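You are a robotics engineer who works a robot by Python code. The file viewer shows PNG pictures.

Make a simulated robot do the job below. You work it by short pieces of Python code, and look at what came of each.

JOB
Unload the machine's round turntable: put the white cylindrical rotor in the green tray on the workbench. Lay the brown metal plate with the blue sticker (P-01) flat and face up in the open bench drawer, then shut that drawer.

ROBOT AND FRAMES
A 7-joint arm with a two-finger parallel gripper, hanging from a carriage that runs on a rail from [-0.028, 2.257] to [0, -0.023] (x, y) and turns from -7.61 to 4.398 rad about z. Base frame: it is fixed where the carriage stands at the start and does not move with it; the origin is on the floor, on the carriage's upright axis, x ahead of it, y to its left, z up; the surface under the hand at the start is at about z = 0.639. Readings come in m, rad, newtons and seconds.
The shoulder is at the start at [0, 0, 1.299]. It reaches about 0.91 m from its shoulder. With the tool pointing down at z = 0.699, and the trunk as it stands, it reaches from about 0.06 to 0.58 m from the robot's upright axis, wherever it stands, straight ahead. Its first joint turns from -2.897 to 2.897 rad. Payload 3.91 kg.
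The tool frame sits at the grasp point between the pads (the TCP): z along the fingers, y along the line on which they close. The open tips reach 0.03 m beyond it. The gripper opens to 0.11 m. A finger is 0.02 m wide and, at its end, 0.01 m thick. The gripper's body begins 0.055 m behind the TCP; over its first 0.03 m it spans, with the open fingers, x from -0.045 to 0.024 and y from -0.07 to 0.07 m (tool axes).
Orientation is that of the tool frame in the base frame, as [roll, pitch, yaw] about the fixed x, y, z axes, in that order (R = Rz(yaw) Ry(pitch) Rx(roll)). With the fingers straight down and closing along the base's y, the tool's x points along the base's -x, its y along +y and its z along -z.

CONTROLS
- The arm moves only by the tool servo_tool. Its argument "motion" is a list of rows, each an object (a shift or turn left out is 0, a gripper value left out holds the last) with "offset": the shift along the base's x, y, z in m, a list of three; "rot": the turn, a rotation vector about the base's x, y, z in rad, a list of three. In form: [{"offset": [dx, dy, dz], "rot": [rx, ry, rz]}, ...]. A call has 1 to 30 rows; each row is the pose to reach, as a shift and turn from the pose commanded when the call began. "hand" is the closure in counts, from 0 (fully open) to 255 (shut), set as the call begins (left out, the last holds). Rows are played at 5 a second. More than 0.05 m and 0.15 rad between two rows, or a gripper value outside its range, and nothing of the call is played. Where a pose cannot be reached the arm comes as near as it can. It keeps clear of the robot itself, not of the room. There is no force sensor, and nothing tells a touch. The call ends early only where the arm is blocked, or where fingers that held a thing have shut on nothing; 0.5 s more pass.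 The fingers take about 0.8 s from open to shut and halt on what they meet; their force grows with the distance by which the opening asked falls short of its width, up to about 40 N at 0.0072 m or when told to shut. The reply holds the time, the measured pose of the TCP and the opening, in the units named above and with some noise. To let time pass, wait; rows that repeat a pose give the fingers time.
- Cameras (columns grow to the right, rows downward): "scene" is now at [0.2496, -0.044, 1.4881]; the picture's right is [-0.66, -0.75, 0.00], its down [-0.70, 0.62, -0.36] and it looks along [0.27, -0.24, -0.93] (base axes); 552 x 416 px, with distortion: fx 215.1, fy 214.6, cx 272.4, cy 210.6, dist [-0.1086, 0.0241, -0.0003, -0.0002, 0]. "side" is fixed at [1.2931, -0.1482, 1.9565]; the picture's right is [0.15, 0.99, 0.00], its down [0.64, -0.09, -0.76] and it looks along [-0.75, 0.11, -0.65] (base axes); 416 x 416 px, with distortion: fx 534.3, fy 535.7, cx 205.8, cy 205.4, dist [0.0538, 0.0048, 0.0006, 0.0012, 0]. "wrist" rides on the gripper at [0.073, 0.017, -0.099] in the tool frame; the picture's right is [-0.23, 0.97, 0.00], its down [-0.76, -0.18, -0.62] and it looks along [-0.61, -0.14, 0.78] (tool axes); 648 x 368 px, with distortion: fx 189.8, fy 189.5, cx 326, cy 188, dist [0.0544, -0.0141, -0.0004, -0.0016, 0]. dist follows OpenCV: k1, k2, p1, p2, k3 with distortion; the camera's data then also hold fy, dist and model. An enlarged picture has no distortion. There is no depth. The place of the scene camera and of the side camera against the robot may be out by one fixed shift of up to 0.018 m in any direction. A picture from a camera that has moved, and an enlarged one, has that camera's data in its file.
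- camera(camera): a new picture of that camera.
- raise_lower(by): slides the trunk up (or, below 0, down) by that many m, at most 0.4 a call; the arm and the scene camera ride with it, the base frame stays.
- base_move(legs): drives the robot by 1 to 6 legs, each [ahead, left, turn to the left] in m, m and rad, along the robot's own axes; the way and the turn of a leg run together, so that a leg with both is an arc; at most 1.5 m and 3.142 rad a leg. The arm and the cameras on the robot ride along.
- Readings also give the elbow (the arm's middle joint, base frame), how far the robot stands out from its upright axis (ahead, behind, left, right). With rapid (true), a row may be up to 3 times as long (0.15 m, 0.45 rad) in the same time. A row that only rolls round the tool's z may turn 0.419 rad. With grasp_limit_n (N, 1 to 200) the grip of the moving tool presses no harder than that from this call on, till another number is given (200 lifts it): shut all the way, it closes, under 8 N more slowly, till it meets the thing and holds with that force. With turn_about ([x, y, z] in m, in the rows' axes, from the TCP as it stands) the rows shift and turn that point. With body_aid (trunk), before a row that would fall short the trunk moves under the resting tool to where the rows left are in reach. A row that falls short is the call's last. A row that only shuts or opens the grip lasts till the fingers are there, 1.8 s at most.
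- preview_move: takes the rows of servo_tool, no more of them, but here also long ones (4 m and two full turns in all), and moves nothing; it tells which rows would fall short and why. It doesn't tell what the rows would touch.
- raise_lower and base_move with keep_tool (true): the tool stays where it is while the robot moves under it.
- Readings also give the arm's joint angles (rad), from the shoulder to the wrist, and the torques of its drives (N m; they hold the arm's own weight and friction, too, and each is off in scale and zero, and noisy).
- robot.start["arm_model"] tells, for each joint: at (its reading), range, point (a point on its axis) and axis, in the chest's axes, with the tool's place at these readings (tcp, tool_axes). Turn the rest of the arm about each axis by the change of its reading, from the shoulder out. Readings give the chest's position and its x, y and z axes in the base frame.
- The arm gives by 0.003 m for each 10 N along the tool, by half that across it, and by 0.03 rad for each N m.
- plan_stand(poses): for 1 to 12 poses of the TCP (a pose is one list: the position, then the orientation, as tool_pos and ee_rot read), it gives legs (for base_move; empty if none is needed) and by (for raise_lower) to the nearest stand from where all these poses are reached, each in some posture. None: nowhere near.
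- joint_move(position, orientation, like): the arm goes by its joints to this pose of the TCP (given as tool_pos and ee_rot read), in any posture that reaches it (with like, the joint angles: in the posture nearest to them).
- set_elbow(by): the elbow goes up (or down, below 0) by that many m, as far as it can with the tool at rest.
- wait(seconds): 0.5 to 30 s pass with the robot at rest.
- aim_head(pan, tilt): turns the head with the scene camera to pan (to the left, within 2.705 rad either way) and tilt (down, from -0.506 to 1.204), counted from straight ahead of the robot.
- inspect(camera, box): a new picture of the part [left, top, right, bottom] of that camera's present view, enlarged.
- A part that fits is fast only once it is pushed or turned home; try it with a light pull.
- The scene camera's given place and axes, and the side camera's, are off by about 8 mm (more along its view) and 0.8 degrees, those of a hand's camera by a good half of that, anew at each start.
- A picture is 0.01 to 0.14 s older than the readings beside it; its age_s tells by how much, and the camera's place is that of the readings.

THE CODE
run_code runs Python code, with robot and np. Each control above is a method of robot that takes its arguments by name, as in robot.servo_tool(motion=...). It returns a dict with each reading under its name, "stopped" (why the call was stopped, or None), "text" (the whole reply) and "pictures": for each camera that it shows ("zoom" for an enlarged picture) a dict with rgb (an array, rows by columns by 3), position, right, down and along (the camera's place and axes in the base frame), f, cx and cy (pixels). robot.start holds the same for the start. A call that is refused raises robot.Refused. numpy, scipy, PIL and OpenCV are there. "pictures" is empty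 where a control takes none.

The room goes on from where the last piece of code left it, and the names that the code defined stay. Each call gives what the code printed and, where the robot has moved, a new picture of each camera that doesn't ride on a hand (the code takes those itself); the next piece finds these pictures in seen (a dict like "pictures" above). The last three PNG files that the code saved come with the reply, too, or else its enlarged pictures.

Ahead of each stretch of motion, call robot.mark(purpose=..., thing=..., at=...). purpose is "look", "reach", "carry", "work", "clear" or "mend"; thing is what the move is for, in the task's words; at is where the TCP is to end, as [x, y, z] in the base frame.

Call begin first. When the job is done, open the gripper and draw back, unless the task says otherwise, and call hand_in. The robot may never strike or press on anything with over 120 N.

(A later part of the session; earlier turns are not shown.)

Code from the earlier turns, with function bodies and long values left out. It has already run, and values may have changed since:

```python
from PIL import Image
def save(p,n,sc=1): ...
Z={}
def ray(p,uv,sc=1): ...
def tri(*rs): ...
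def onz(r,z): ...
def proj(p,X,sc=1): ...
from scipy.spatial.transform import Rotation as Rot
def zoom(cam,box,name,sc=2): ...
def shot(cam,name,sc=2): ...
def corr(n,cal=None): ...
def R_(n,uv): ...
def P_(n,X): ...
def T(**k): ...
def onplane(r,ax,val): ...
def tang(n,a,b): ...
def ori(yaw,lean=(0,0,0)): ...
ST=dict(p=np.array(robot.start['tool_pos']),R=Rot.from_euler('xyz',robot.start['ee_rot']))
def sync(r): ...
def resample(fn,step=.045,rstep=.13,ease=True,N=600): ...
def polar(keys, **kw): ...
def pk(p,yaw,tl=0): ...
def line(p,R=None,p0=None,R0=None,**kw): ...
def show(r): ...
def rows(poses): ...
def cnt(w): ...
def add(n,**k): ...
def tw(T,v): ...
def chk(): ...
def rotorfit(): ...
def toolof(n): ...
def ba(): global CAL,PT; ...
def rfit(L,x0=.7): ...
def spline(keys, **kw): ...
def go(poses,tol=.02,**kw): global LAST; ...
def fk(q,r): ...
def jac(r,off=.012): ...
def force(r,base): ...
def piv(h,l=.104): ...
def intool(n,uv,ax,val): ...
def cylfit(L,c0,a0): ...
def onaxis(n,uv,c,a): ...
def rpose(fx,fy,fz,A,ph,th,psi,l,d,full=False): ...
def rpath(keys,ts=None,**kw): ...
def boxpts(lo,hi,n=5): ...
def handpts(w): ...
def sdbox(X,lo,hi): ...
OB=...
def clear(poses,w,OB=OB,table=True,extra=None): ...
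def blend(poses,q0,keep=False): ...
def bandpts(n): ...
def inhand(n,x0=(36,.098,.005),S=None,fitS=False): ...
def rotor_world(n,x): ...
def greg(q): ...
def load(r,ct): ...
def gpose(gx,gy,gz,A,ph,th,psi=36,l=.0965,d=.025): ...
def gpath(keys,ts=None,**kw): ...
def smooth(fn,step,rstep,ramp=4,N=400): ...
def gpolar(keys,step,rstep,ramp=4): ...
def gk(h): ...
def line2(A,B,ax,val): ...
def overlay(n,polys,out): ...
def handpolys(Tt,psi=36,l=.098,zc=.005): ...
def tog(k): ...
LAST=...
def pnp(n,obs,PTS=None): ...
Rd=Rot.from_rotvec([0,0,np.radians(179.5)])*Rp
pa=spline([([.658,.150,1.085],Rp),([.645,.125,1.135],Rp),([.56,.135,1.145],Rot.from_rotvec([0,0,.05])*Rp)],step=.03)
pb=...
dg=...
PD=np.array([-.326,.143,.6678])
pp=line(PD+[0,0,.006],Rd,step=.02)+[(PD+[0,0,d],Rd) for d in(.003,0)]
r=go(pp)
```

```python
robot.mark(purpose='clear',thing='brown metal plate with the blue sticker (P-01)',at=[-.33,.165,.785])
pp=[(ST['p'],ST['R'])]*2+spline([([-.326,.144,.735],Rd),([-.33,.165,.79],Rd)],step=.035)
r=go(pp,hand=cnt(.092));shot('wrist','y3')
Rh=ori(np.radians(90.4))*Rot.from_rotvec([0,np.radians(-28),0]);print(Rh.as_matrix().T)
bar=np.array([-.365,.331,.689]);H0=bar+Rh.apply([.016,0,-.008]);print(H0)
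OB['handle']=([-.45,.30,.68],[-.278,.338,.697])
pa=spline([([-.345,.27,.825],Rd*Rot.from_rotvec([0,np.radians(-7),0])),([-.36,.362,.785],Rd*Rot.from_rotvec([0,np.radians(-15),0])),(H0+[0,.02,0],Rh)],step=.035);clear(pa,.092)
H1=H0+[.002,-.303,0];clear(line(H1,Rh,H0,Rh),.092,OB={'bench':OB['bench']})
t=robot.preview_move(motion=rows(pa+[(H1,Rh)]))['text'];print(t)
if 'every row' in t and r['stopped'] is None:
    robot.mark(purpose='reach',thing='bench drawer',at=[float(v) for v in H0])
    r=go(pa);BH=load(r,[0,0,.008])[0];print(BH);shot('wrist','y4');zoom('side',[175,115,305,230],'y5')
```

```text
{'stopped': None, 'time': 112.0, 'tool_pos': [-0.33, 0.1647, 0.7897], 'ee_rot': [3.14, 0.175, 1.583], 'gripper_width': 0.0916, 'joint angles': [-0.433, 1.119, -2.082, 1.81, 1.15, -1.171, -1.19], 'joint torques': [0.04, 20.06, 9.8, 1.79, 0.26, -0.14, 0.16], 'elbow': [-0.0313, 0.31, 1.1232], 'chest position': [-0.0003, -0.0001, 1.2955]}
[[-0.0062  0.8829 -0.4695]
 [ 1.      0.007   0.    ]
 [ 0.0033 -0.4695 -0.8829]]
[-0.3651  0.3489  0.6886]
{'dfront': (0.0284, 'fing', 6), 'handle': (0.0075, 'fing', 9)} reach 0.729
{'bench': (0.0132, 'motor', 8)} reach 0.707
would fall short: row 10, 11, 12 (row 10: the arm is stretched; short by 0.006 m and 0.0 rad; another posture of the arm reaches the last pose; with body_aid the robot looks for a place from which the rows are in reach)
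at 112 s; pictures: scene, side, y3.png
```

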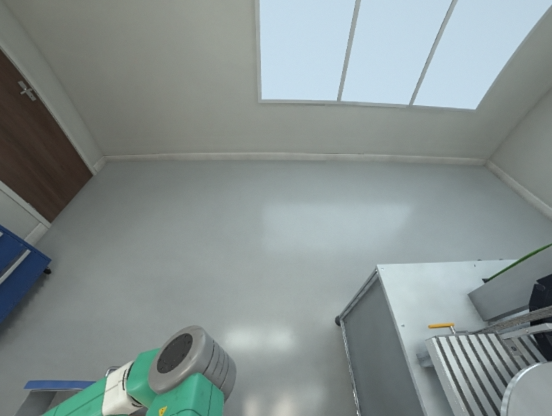

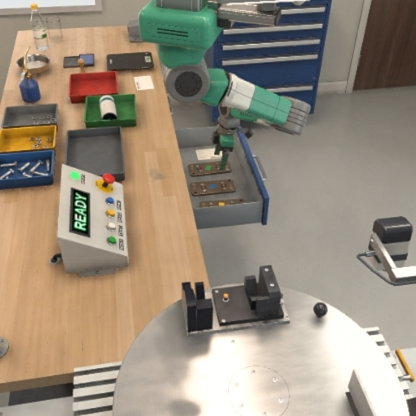

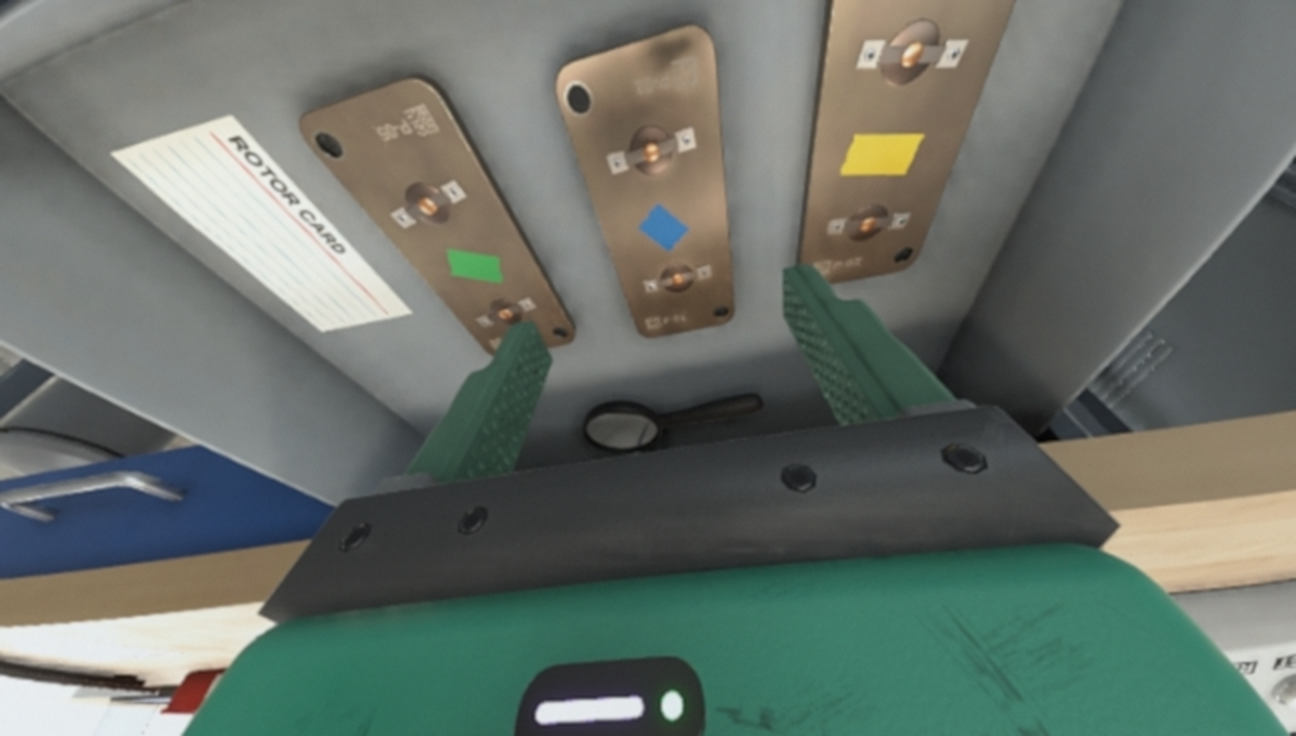

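```python
def hpose(y,ln):
    R=ori(np.radians(90.4))*Rot.from_rotvec([0,np.radians(-ln),0]);return np.array([-.365+.007*(.331-y),y,.689])+R.apply([.016,0,-.010]),R
H0=hpose(.349,10)
pa=spline([([-.345,.265,.825],Rd),([-.36,.36,.785],Rd),H0],step=.035);clear(pa,.092)
pb=smooth(lambda t:hpose(.349+(.032-.349)*t,10+19*t),.016,.1,ramp=4);clear(pb,.092,OB={'bench':OB['bench']})
t=robot.preview_move(motion=rows(pa+pb[1::2]))['text'];print(t,len(pb))
if 'every row' in t:
    robot.mark(purpose='reach',thing='bench drawer',at=[float(v) for v in H0[0]])
    r=go(pa);BH=load(r,[0,0,.008])[0];print(BH);shot('wrist','y4');zoom('side',[205,115,305,215],'y5')
```

```text
{'dfront': (0.0271, 'motor', 10), 'handle': (0.0129, 'fing', 9)} reach 0.673
{'bench': (0.0195, 'motor', 23)} reach 0.672
every row is in reach 24
{'stopped': None, 'time': 114.6, 'tool_pos': [-0.3654, 0.3658, 0.6977], 'ee_rot': [3.141, 0.175, 1.575], 'gripper_width': 0.0916, 'joint angles': [-0.698, 1.002, -1.861, 0.813, 1.487, -1.063, -2.005], 'joint torques': [-0.33, 27.67, 6.86, 0.09, 0.28, -0.15, 0.1], 'elbow': [-0.1094, 0.2771, 1.0976], 'chest position': [-0.0002, 0.0001, 1.2957]}
[ 0.3414  0.7637 -1.4997]
at 115 s; pictures: scene, side, y4.png, y5.png
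```

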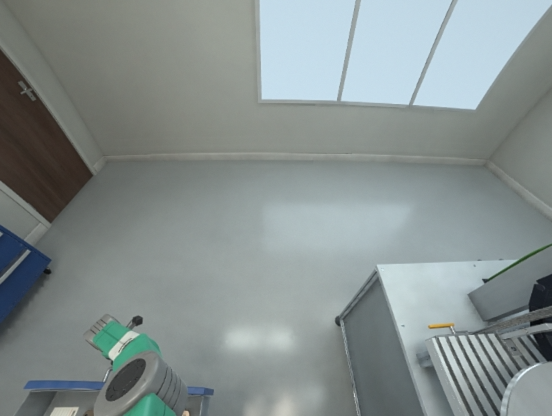

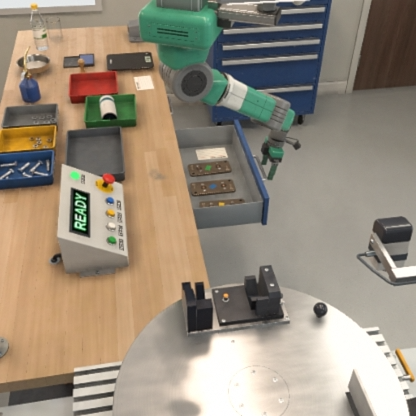

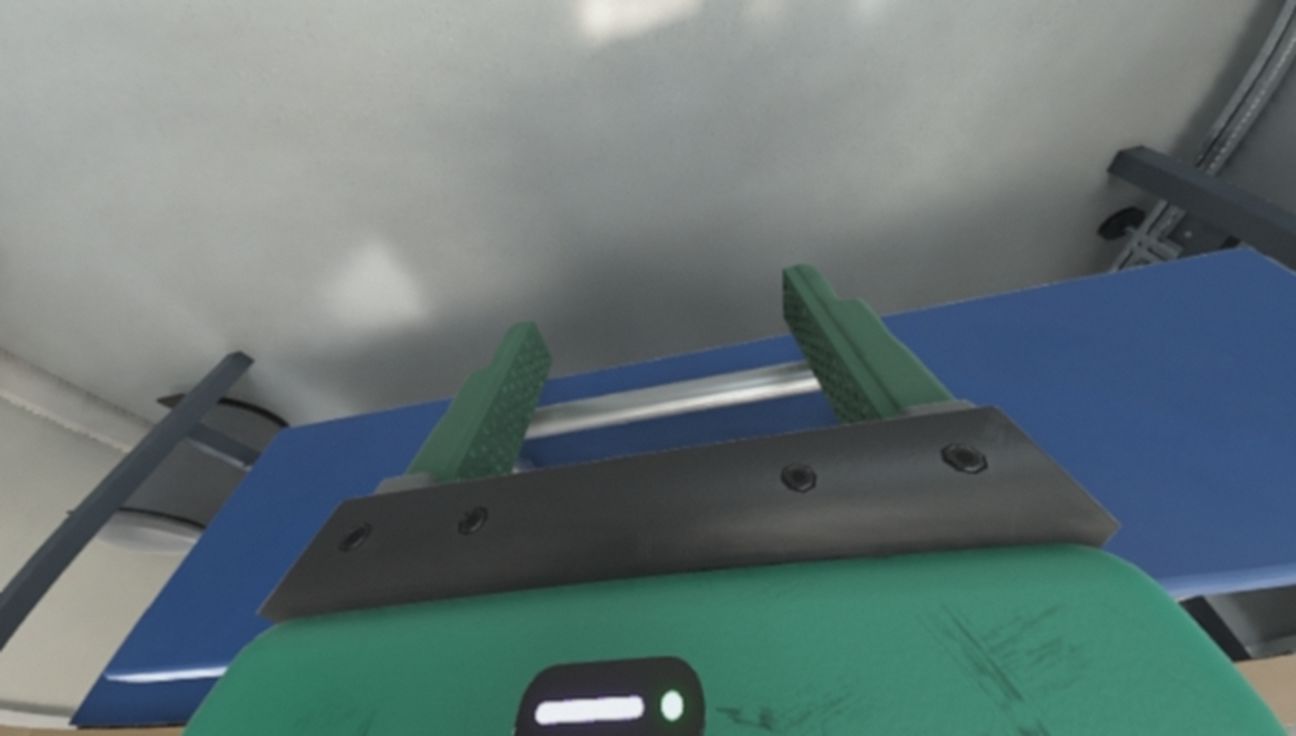

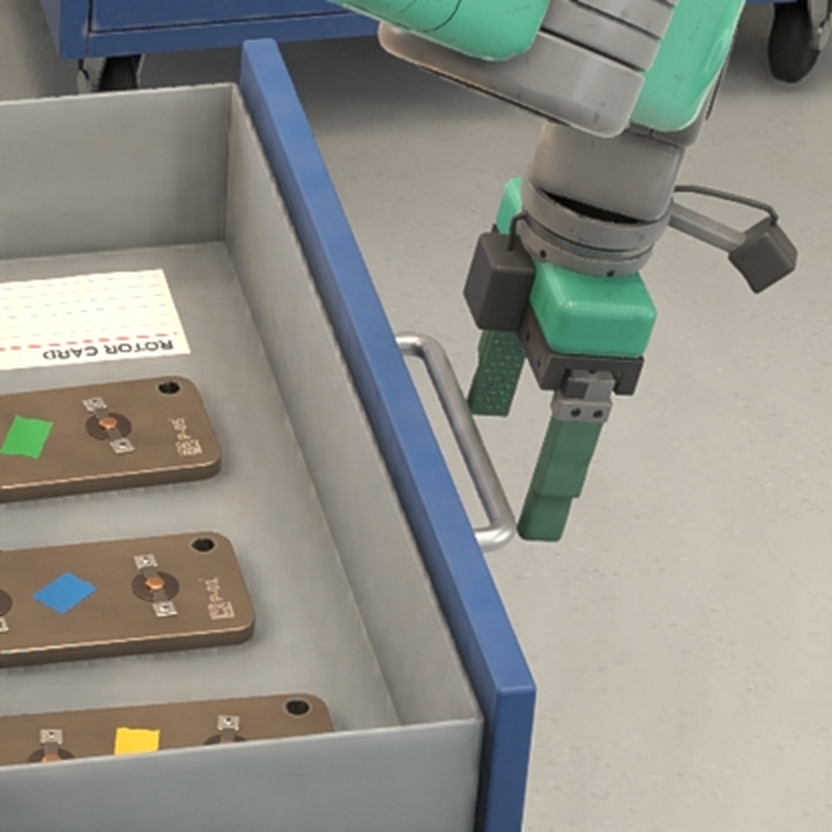

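```python
print(line2(tang('y4',(560,416),(790,380)),tang('y5',(437,362),(497,505)),0,-.365))
robot.mark(purpose='work',thing='bench drawer',at=[float(v) for v in hpose(.027,29)[0]])
r=go(pb);print(ST['p'],load(r,[0,0,.008])[0]);shot('wrist','z0');zoom('side',[150,90,240,235],'z1');print(toolof('z0')[0])
```

```text
(array([-0.365 ,  0.3394,  0.6901]), array([1.    , 0.0075, 0.0167]))
{'stopped': None, 'time': 119.7, 'tool_pos': [-0.3627, 0.0545, 0.6899], 'ee_rot': [-3.141, 0.502, 1.586], 'gripper_width': 0.0916, 'joint angles': [-0.616, 0.819, -2.033, 1.414, 1.367, -1.009, -1.478], 'joint torques': [-2.44, 10.75, 7.31, 4.71, 2.86, 0.29, 0.52], 'elbow': [-0.0765, 0.2418, 1.041], 'chest position': [0.0001, 0.0017, 1.2957]}
[-0.363   0.0508  0.69  ] [-0.6711 -7.4583 -3.2441]
[-0.3639  0.0541  0.6902]
at 120 s; pictures: scene, side, z0.png, z1.png
```

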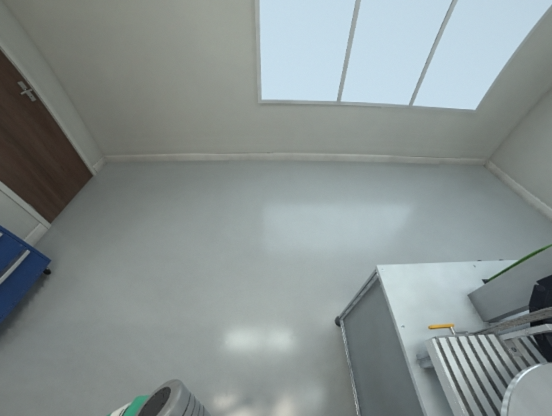

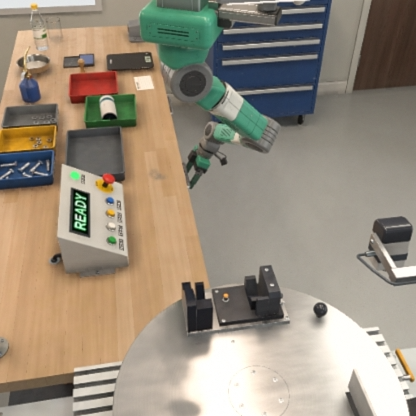

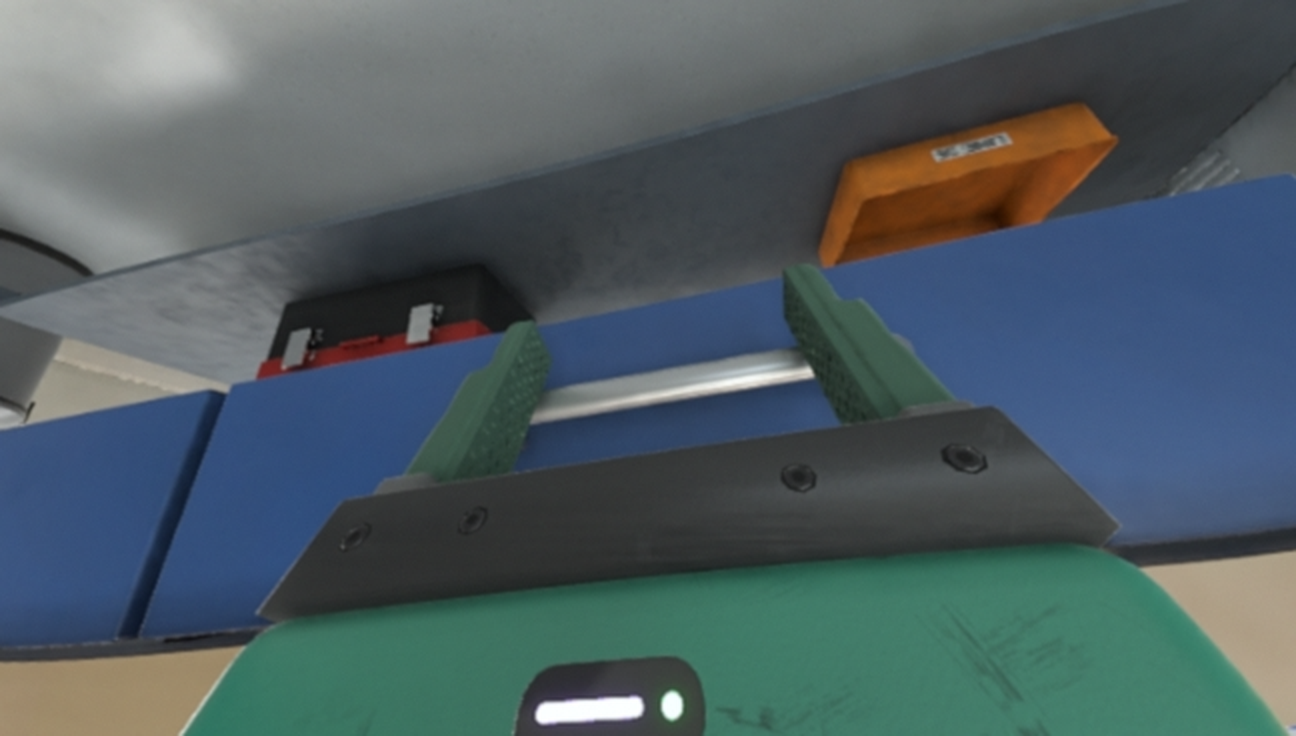

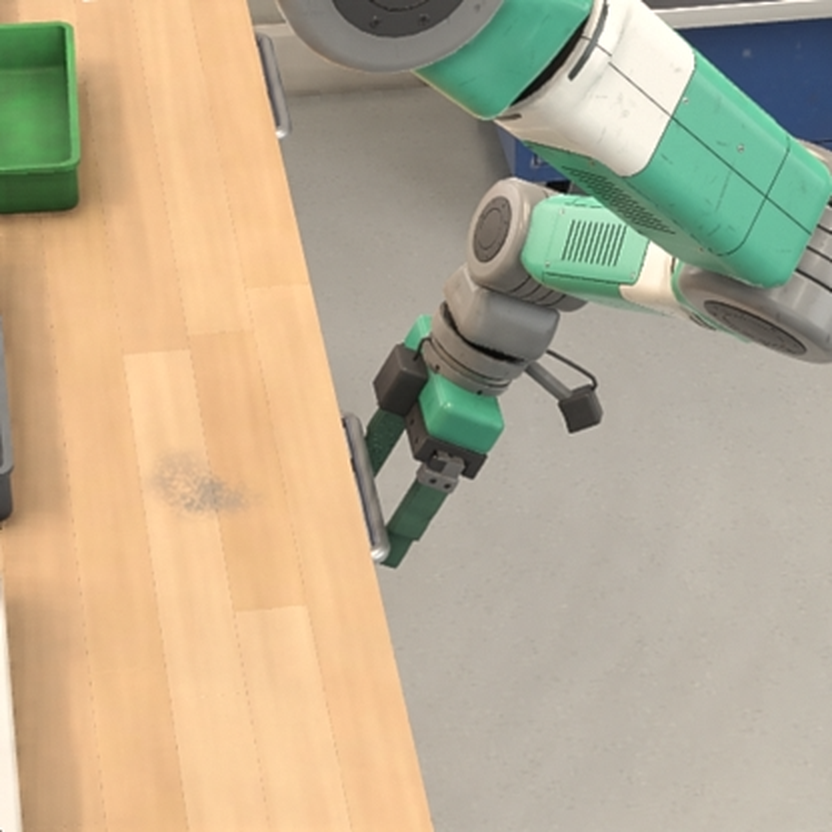

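```python
y=.032
for i in range(3):
    y0_=LAST['tool_pos'][1]
    r=go([hpose(y-.002,29),hpose(y-.004,29)]);y-=.004
    f=load(r,[0,0,.008])[0];print(f,'moved',y0_-r['tool_pos'][1])
    if f[1]<-14 or y0_-r['tool_pos'][1]<.002: break
zoom('wrist',[40,170,190,340],'z2');zoom('side',[150,90,240,235],'z3')
```

```text
{'stopped': None, 'time': 120.2, 'tool_pos': [-0.3628, 0.0542, 0.6897], 'ee_rot': [-3.141, 0.498, 1.589], 'gripper_width': 0.0916, 'joint angles': [-0.618, 0.817, -2.033, 1.414, 1.363, -1.011, -1.477], 'joint torques': [-3.6, 7.52, 6.14, 6.36, 3.71, 0.44, 0.84], 'elbow': [-0.0753, 0.2384, 1.0432], 'chest position': [-0.0, 0.0019, 1.2956]}
[ -0.4685 -12.2444  -3.6504] moved 0.00030000000000000165
at 120 s; pictures: scene, side, z2.png, z3.png
```

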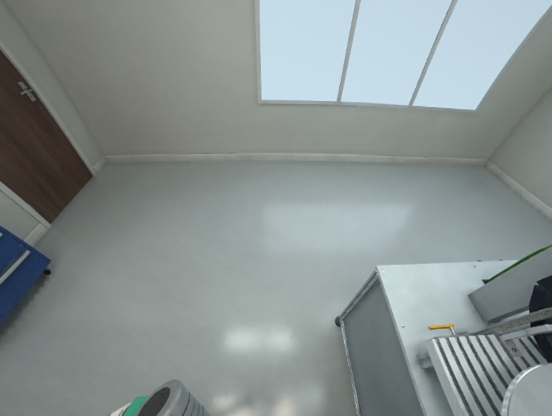

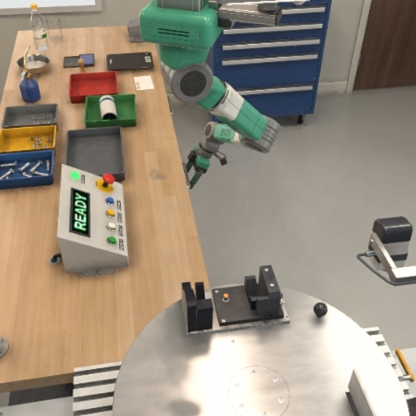

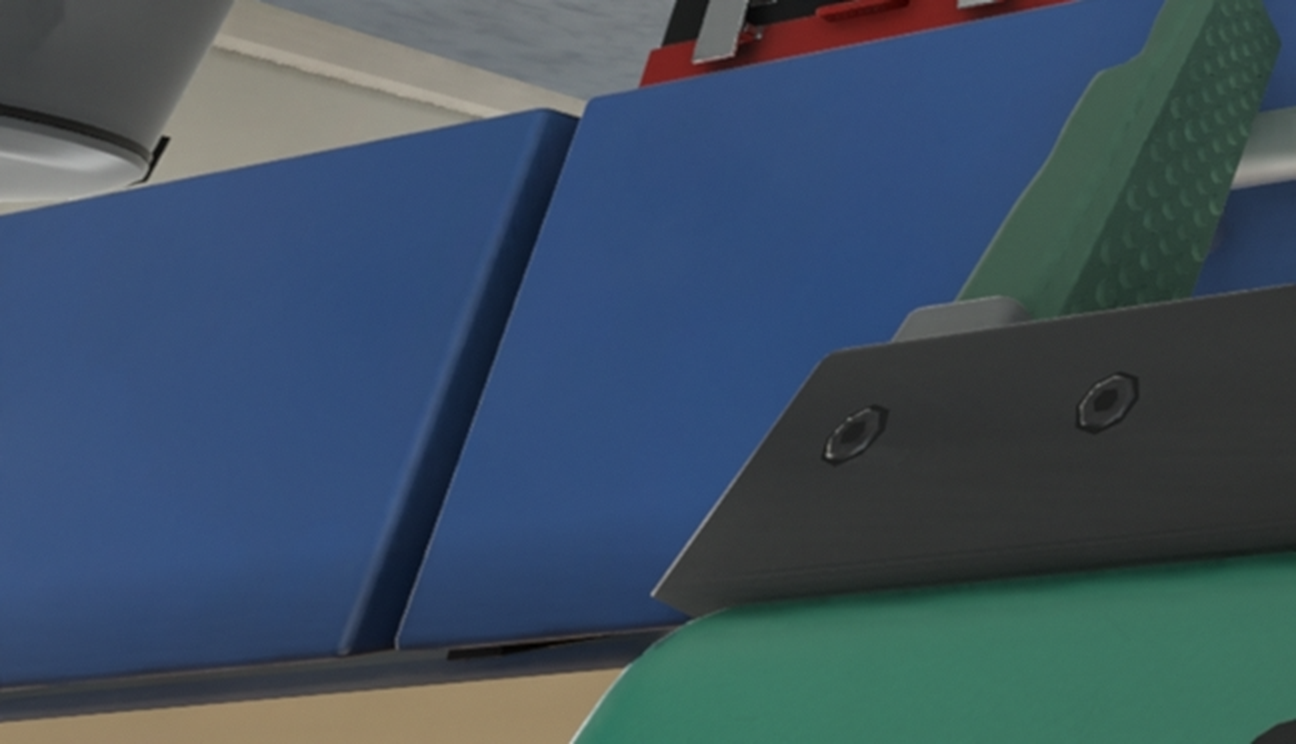

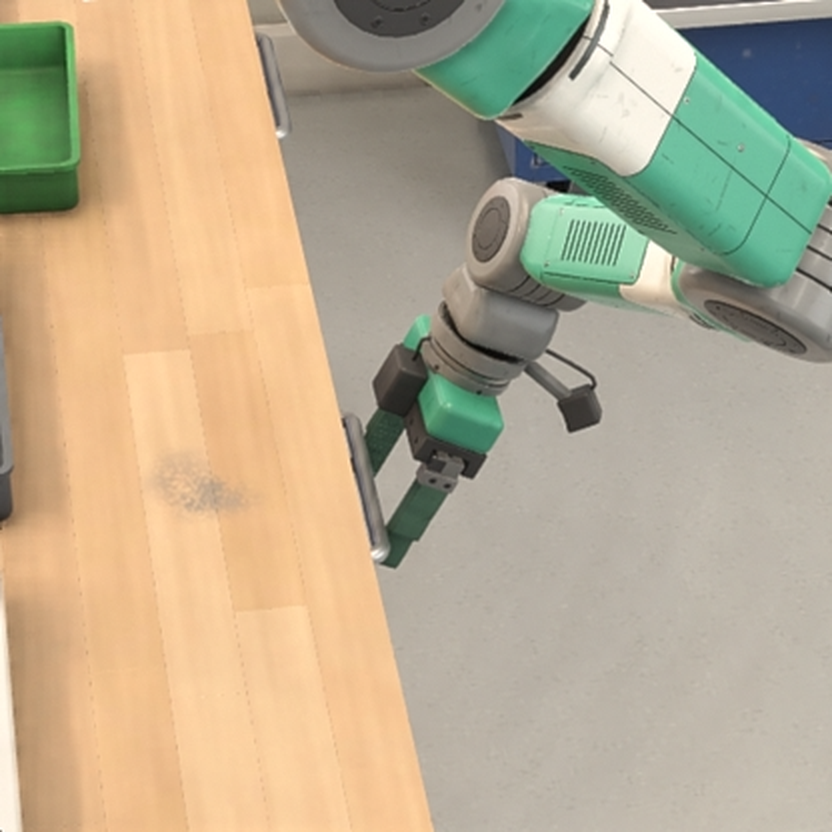

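```python
robot.mark(purpose='clear',thing='bench drawer',at=[-.36,.24,.86])
r=go(spline([([-.363,.11,.70],ST['R']),([-.36,.24,.86],ST['R'])],step=.04),hand=0)
shot('wrist','f_w');zoom('side',[0,50,230,290],'f_s');shot('side','f_all',2)
d=np.abs(Z['f_all']['rgb'].astype(int)-Z['sd0']['rgb']).max(2)
Image.fromarray(np.hstack([Z['sd0']['rgb'],Z['f_all']['rgb'],np.dstack([np.clip(d*3,0,255).astype(np.uint8)]*3)])).resize((1872,624)).save('f_all.png')
```

```text
{'stopped': None, 'time': 122.4, 'tool_pos': [-0.361, 0.2401, 0.8619], 'ee_rot': [-3.141, 0.505, 1.575], 'gripper_width': 0.1096, 'joint angles': [-0.419, 1.148, -1.827, 1.531, 1.667, -1.33, -1.655], 'joint torques': [-0.15, 23.78, 10.92, 1.17, 0.96, -0.26, 0.07], 'elbow': [-0.0289, 0.32, 1.1411], 'chest position': [0.0006, 0.0003, 1.2958]}
at 122 s; pictures: scene, side, f_w.png, f_s.png, f_all.png
```

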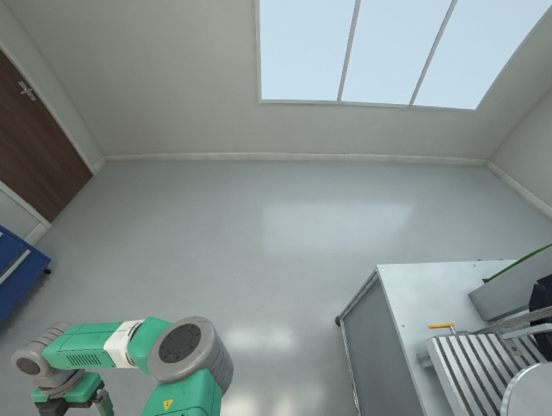

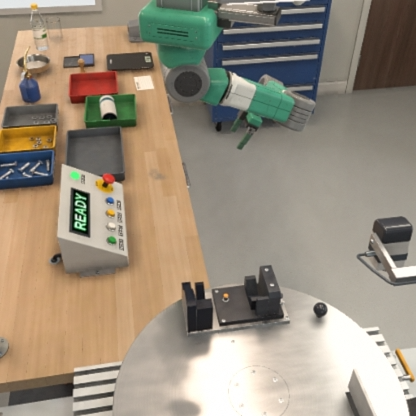

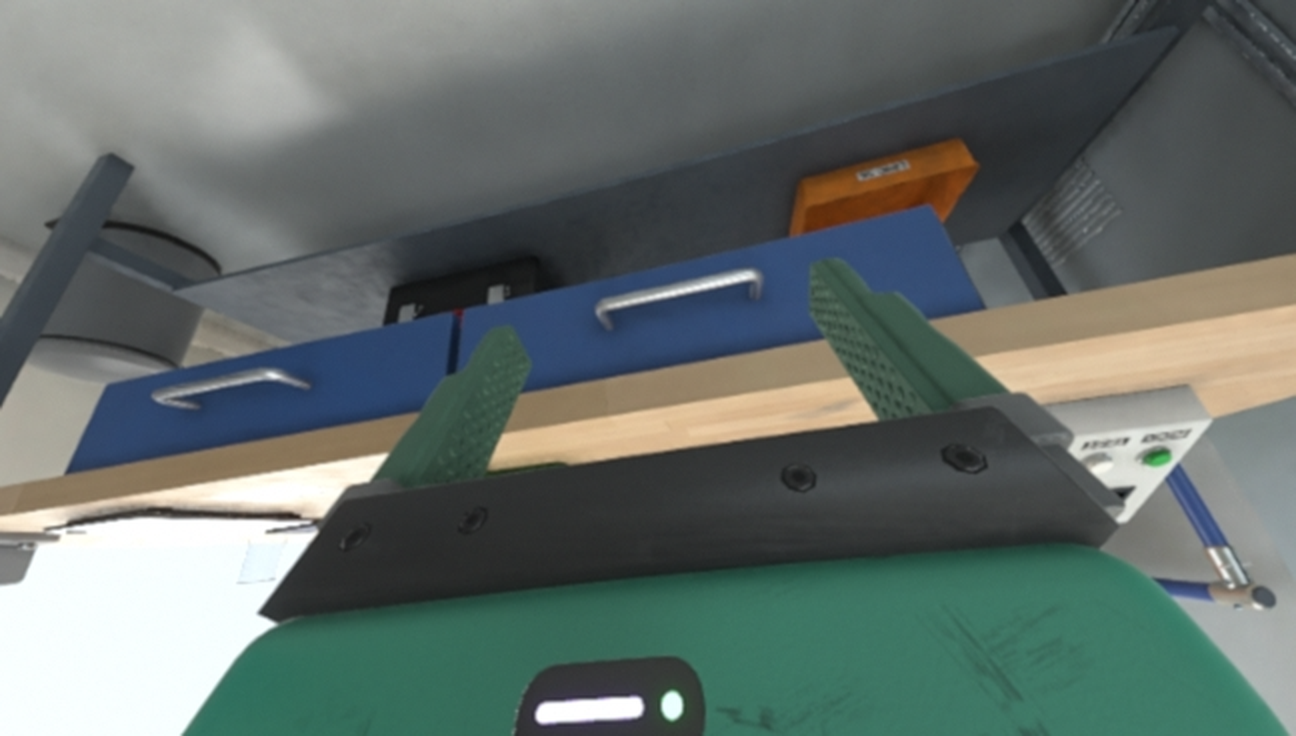

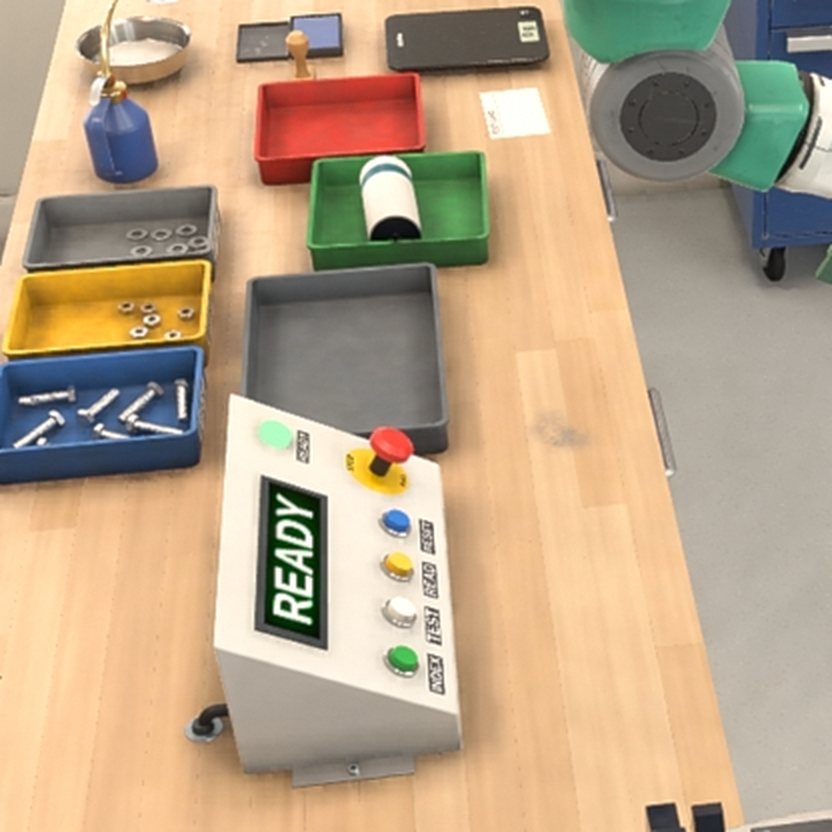

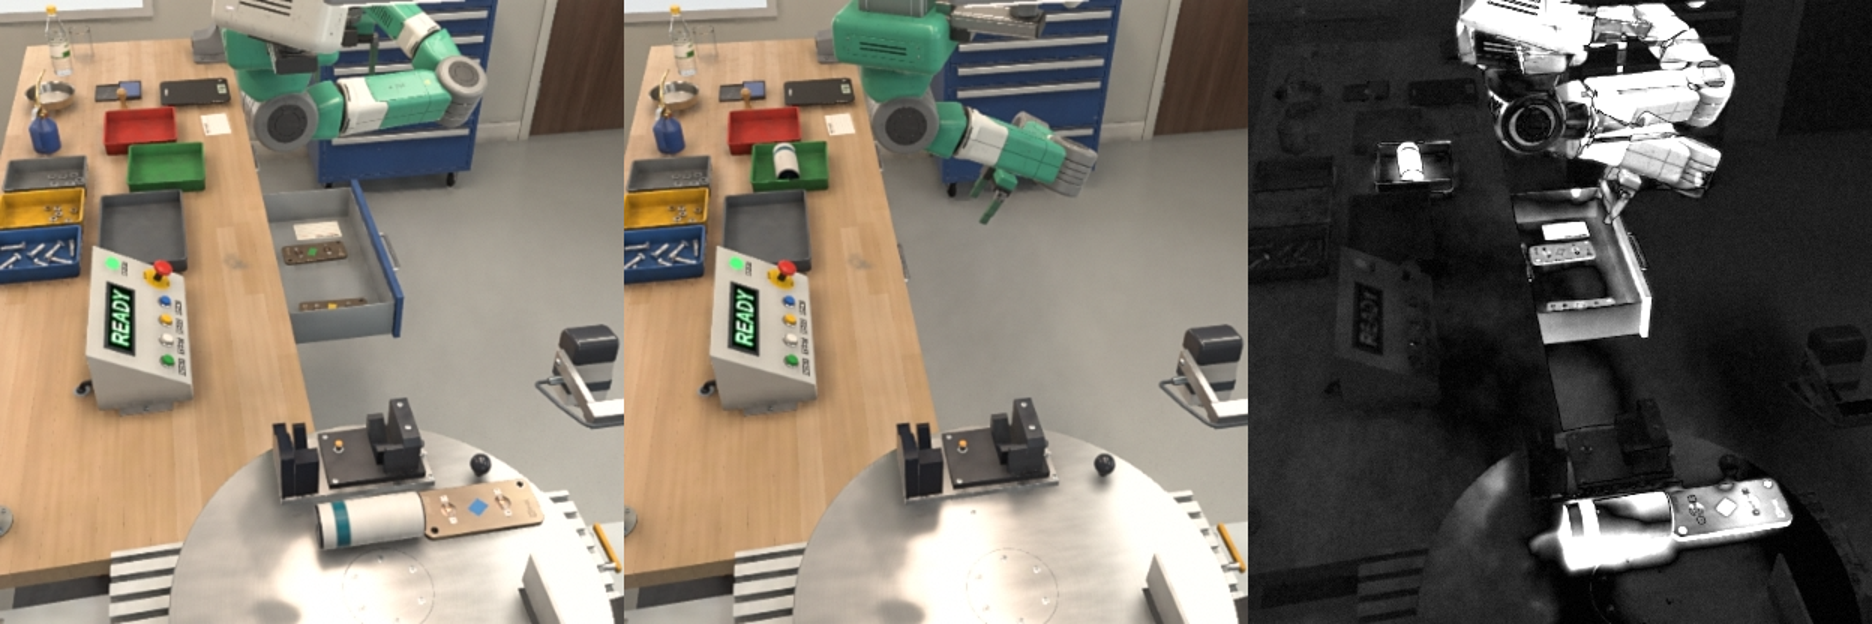

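Request:
hand_in()

```text
Handed in.
```

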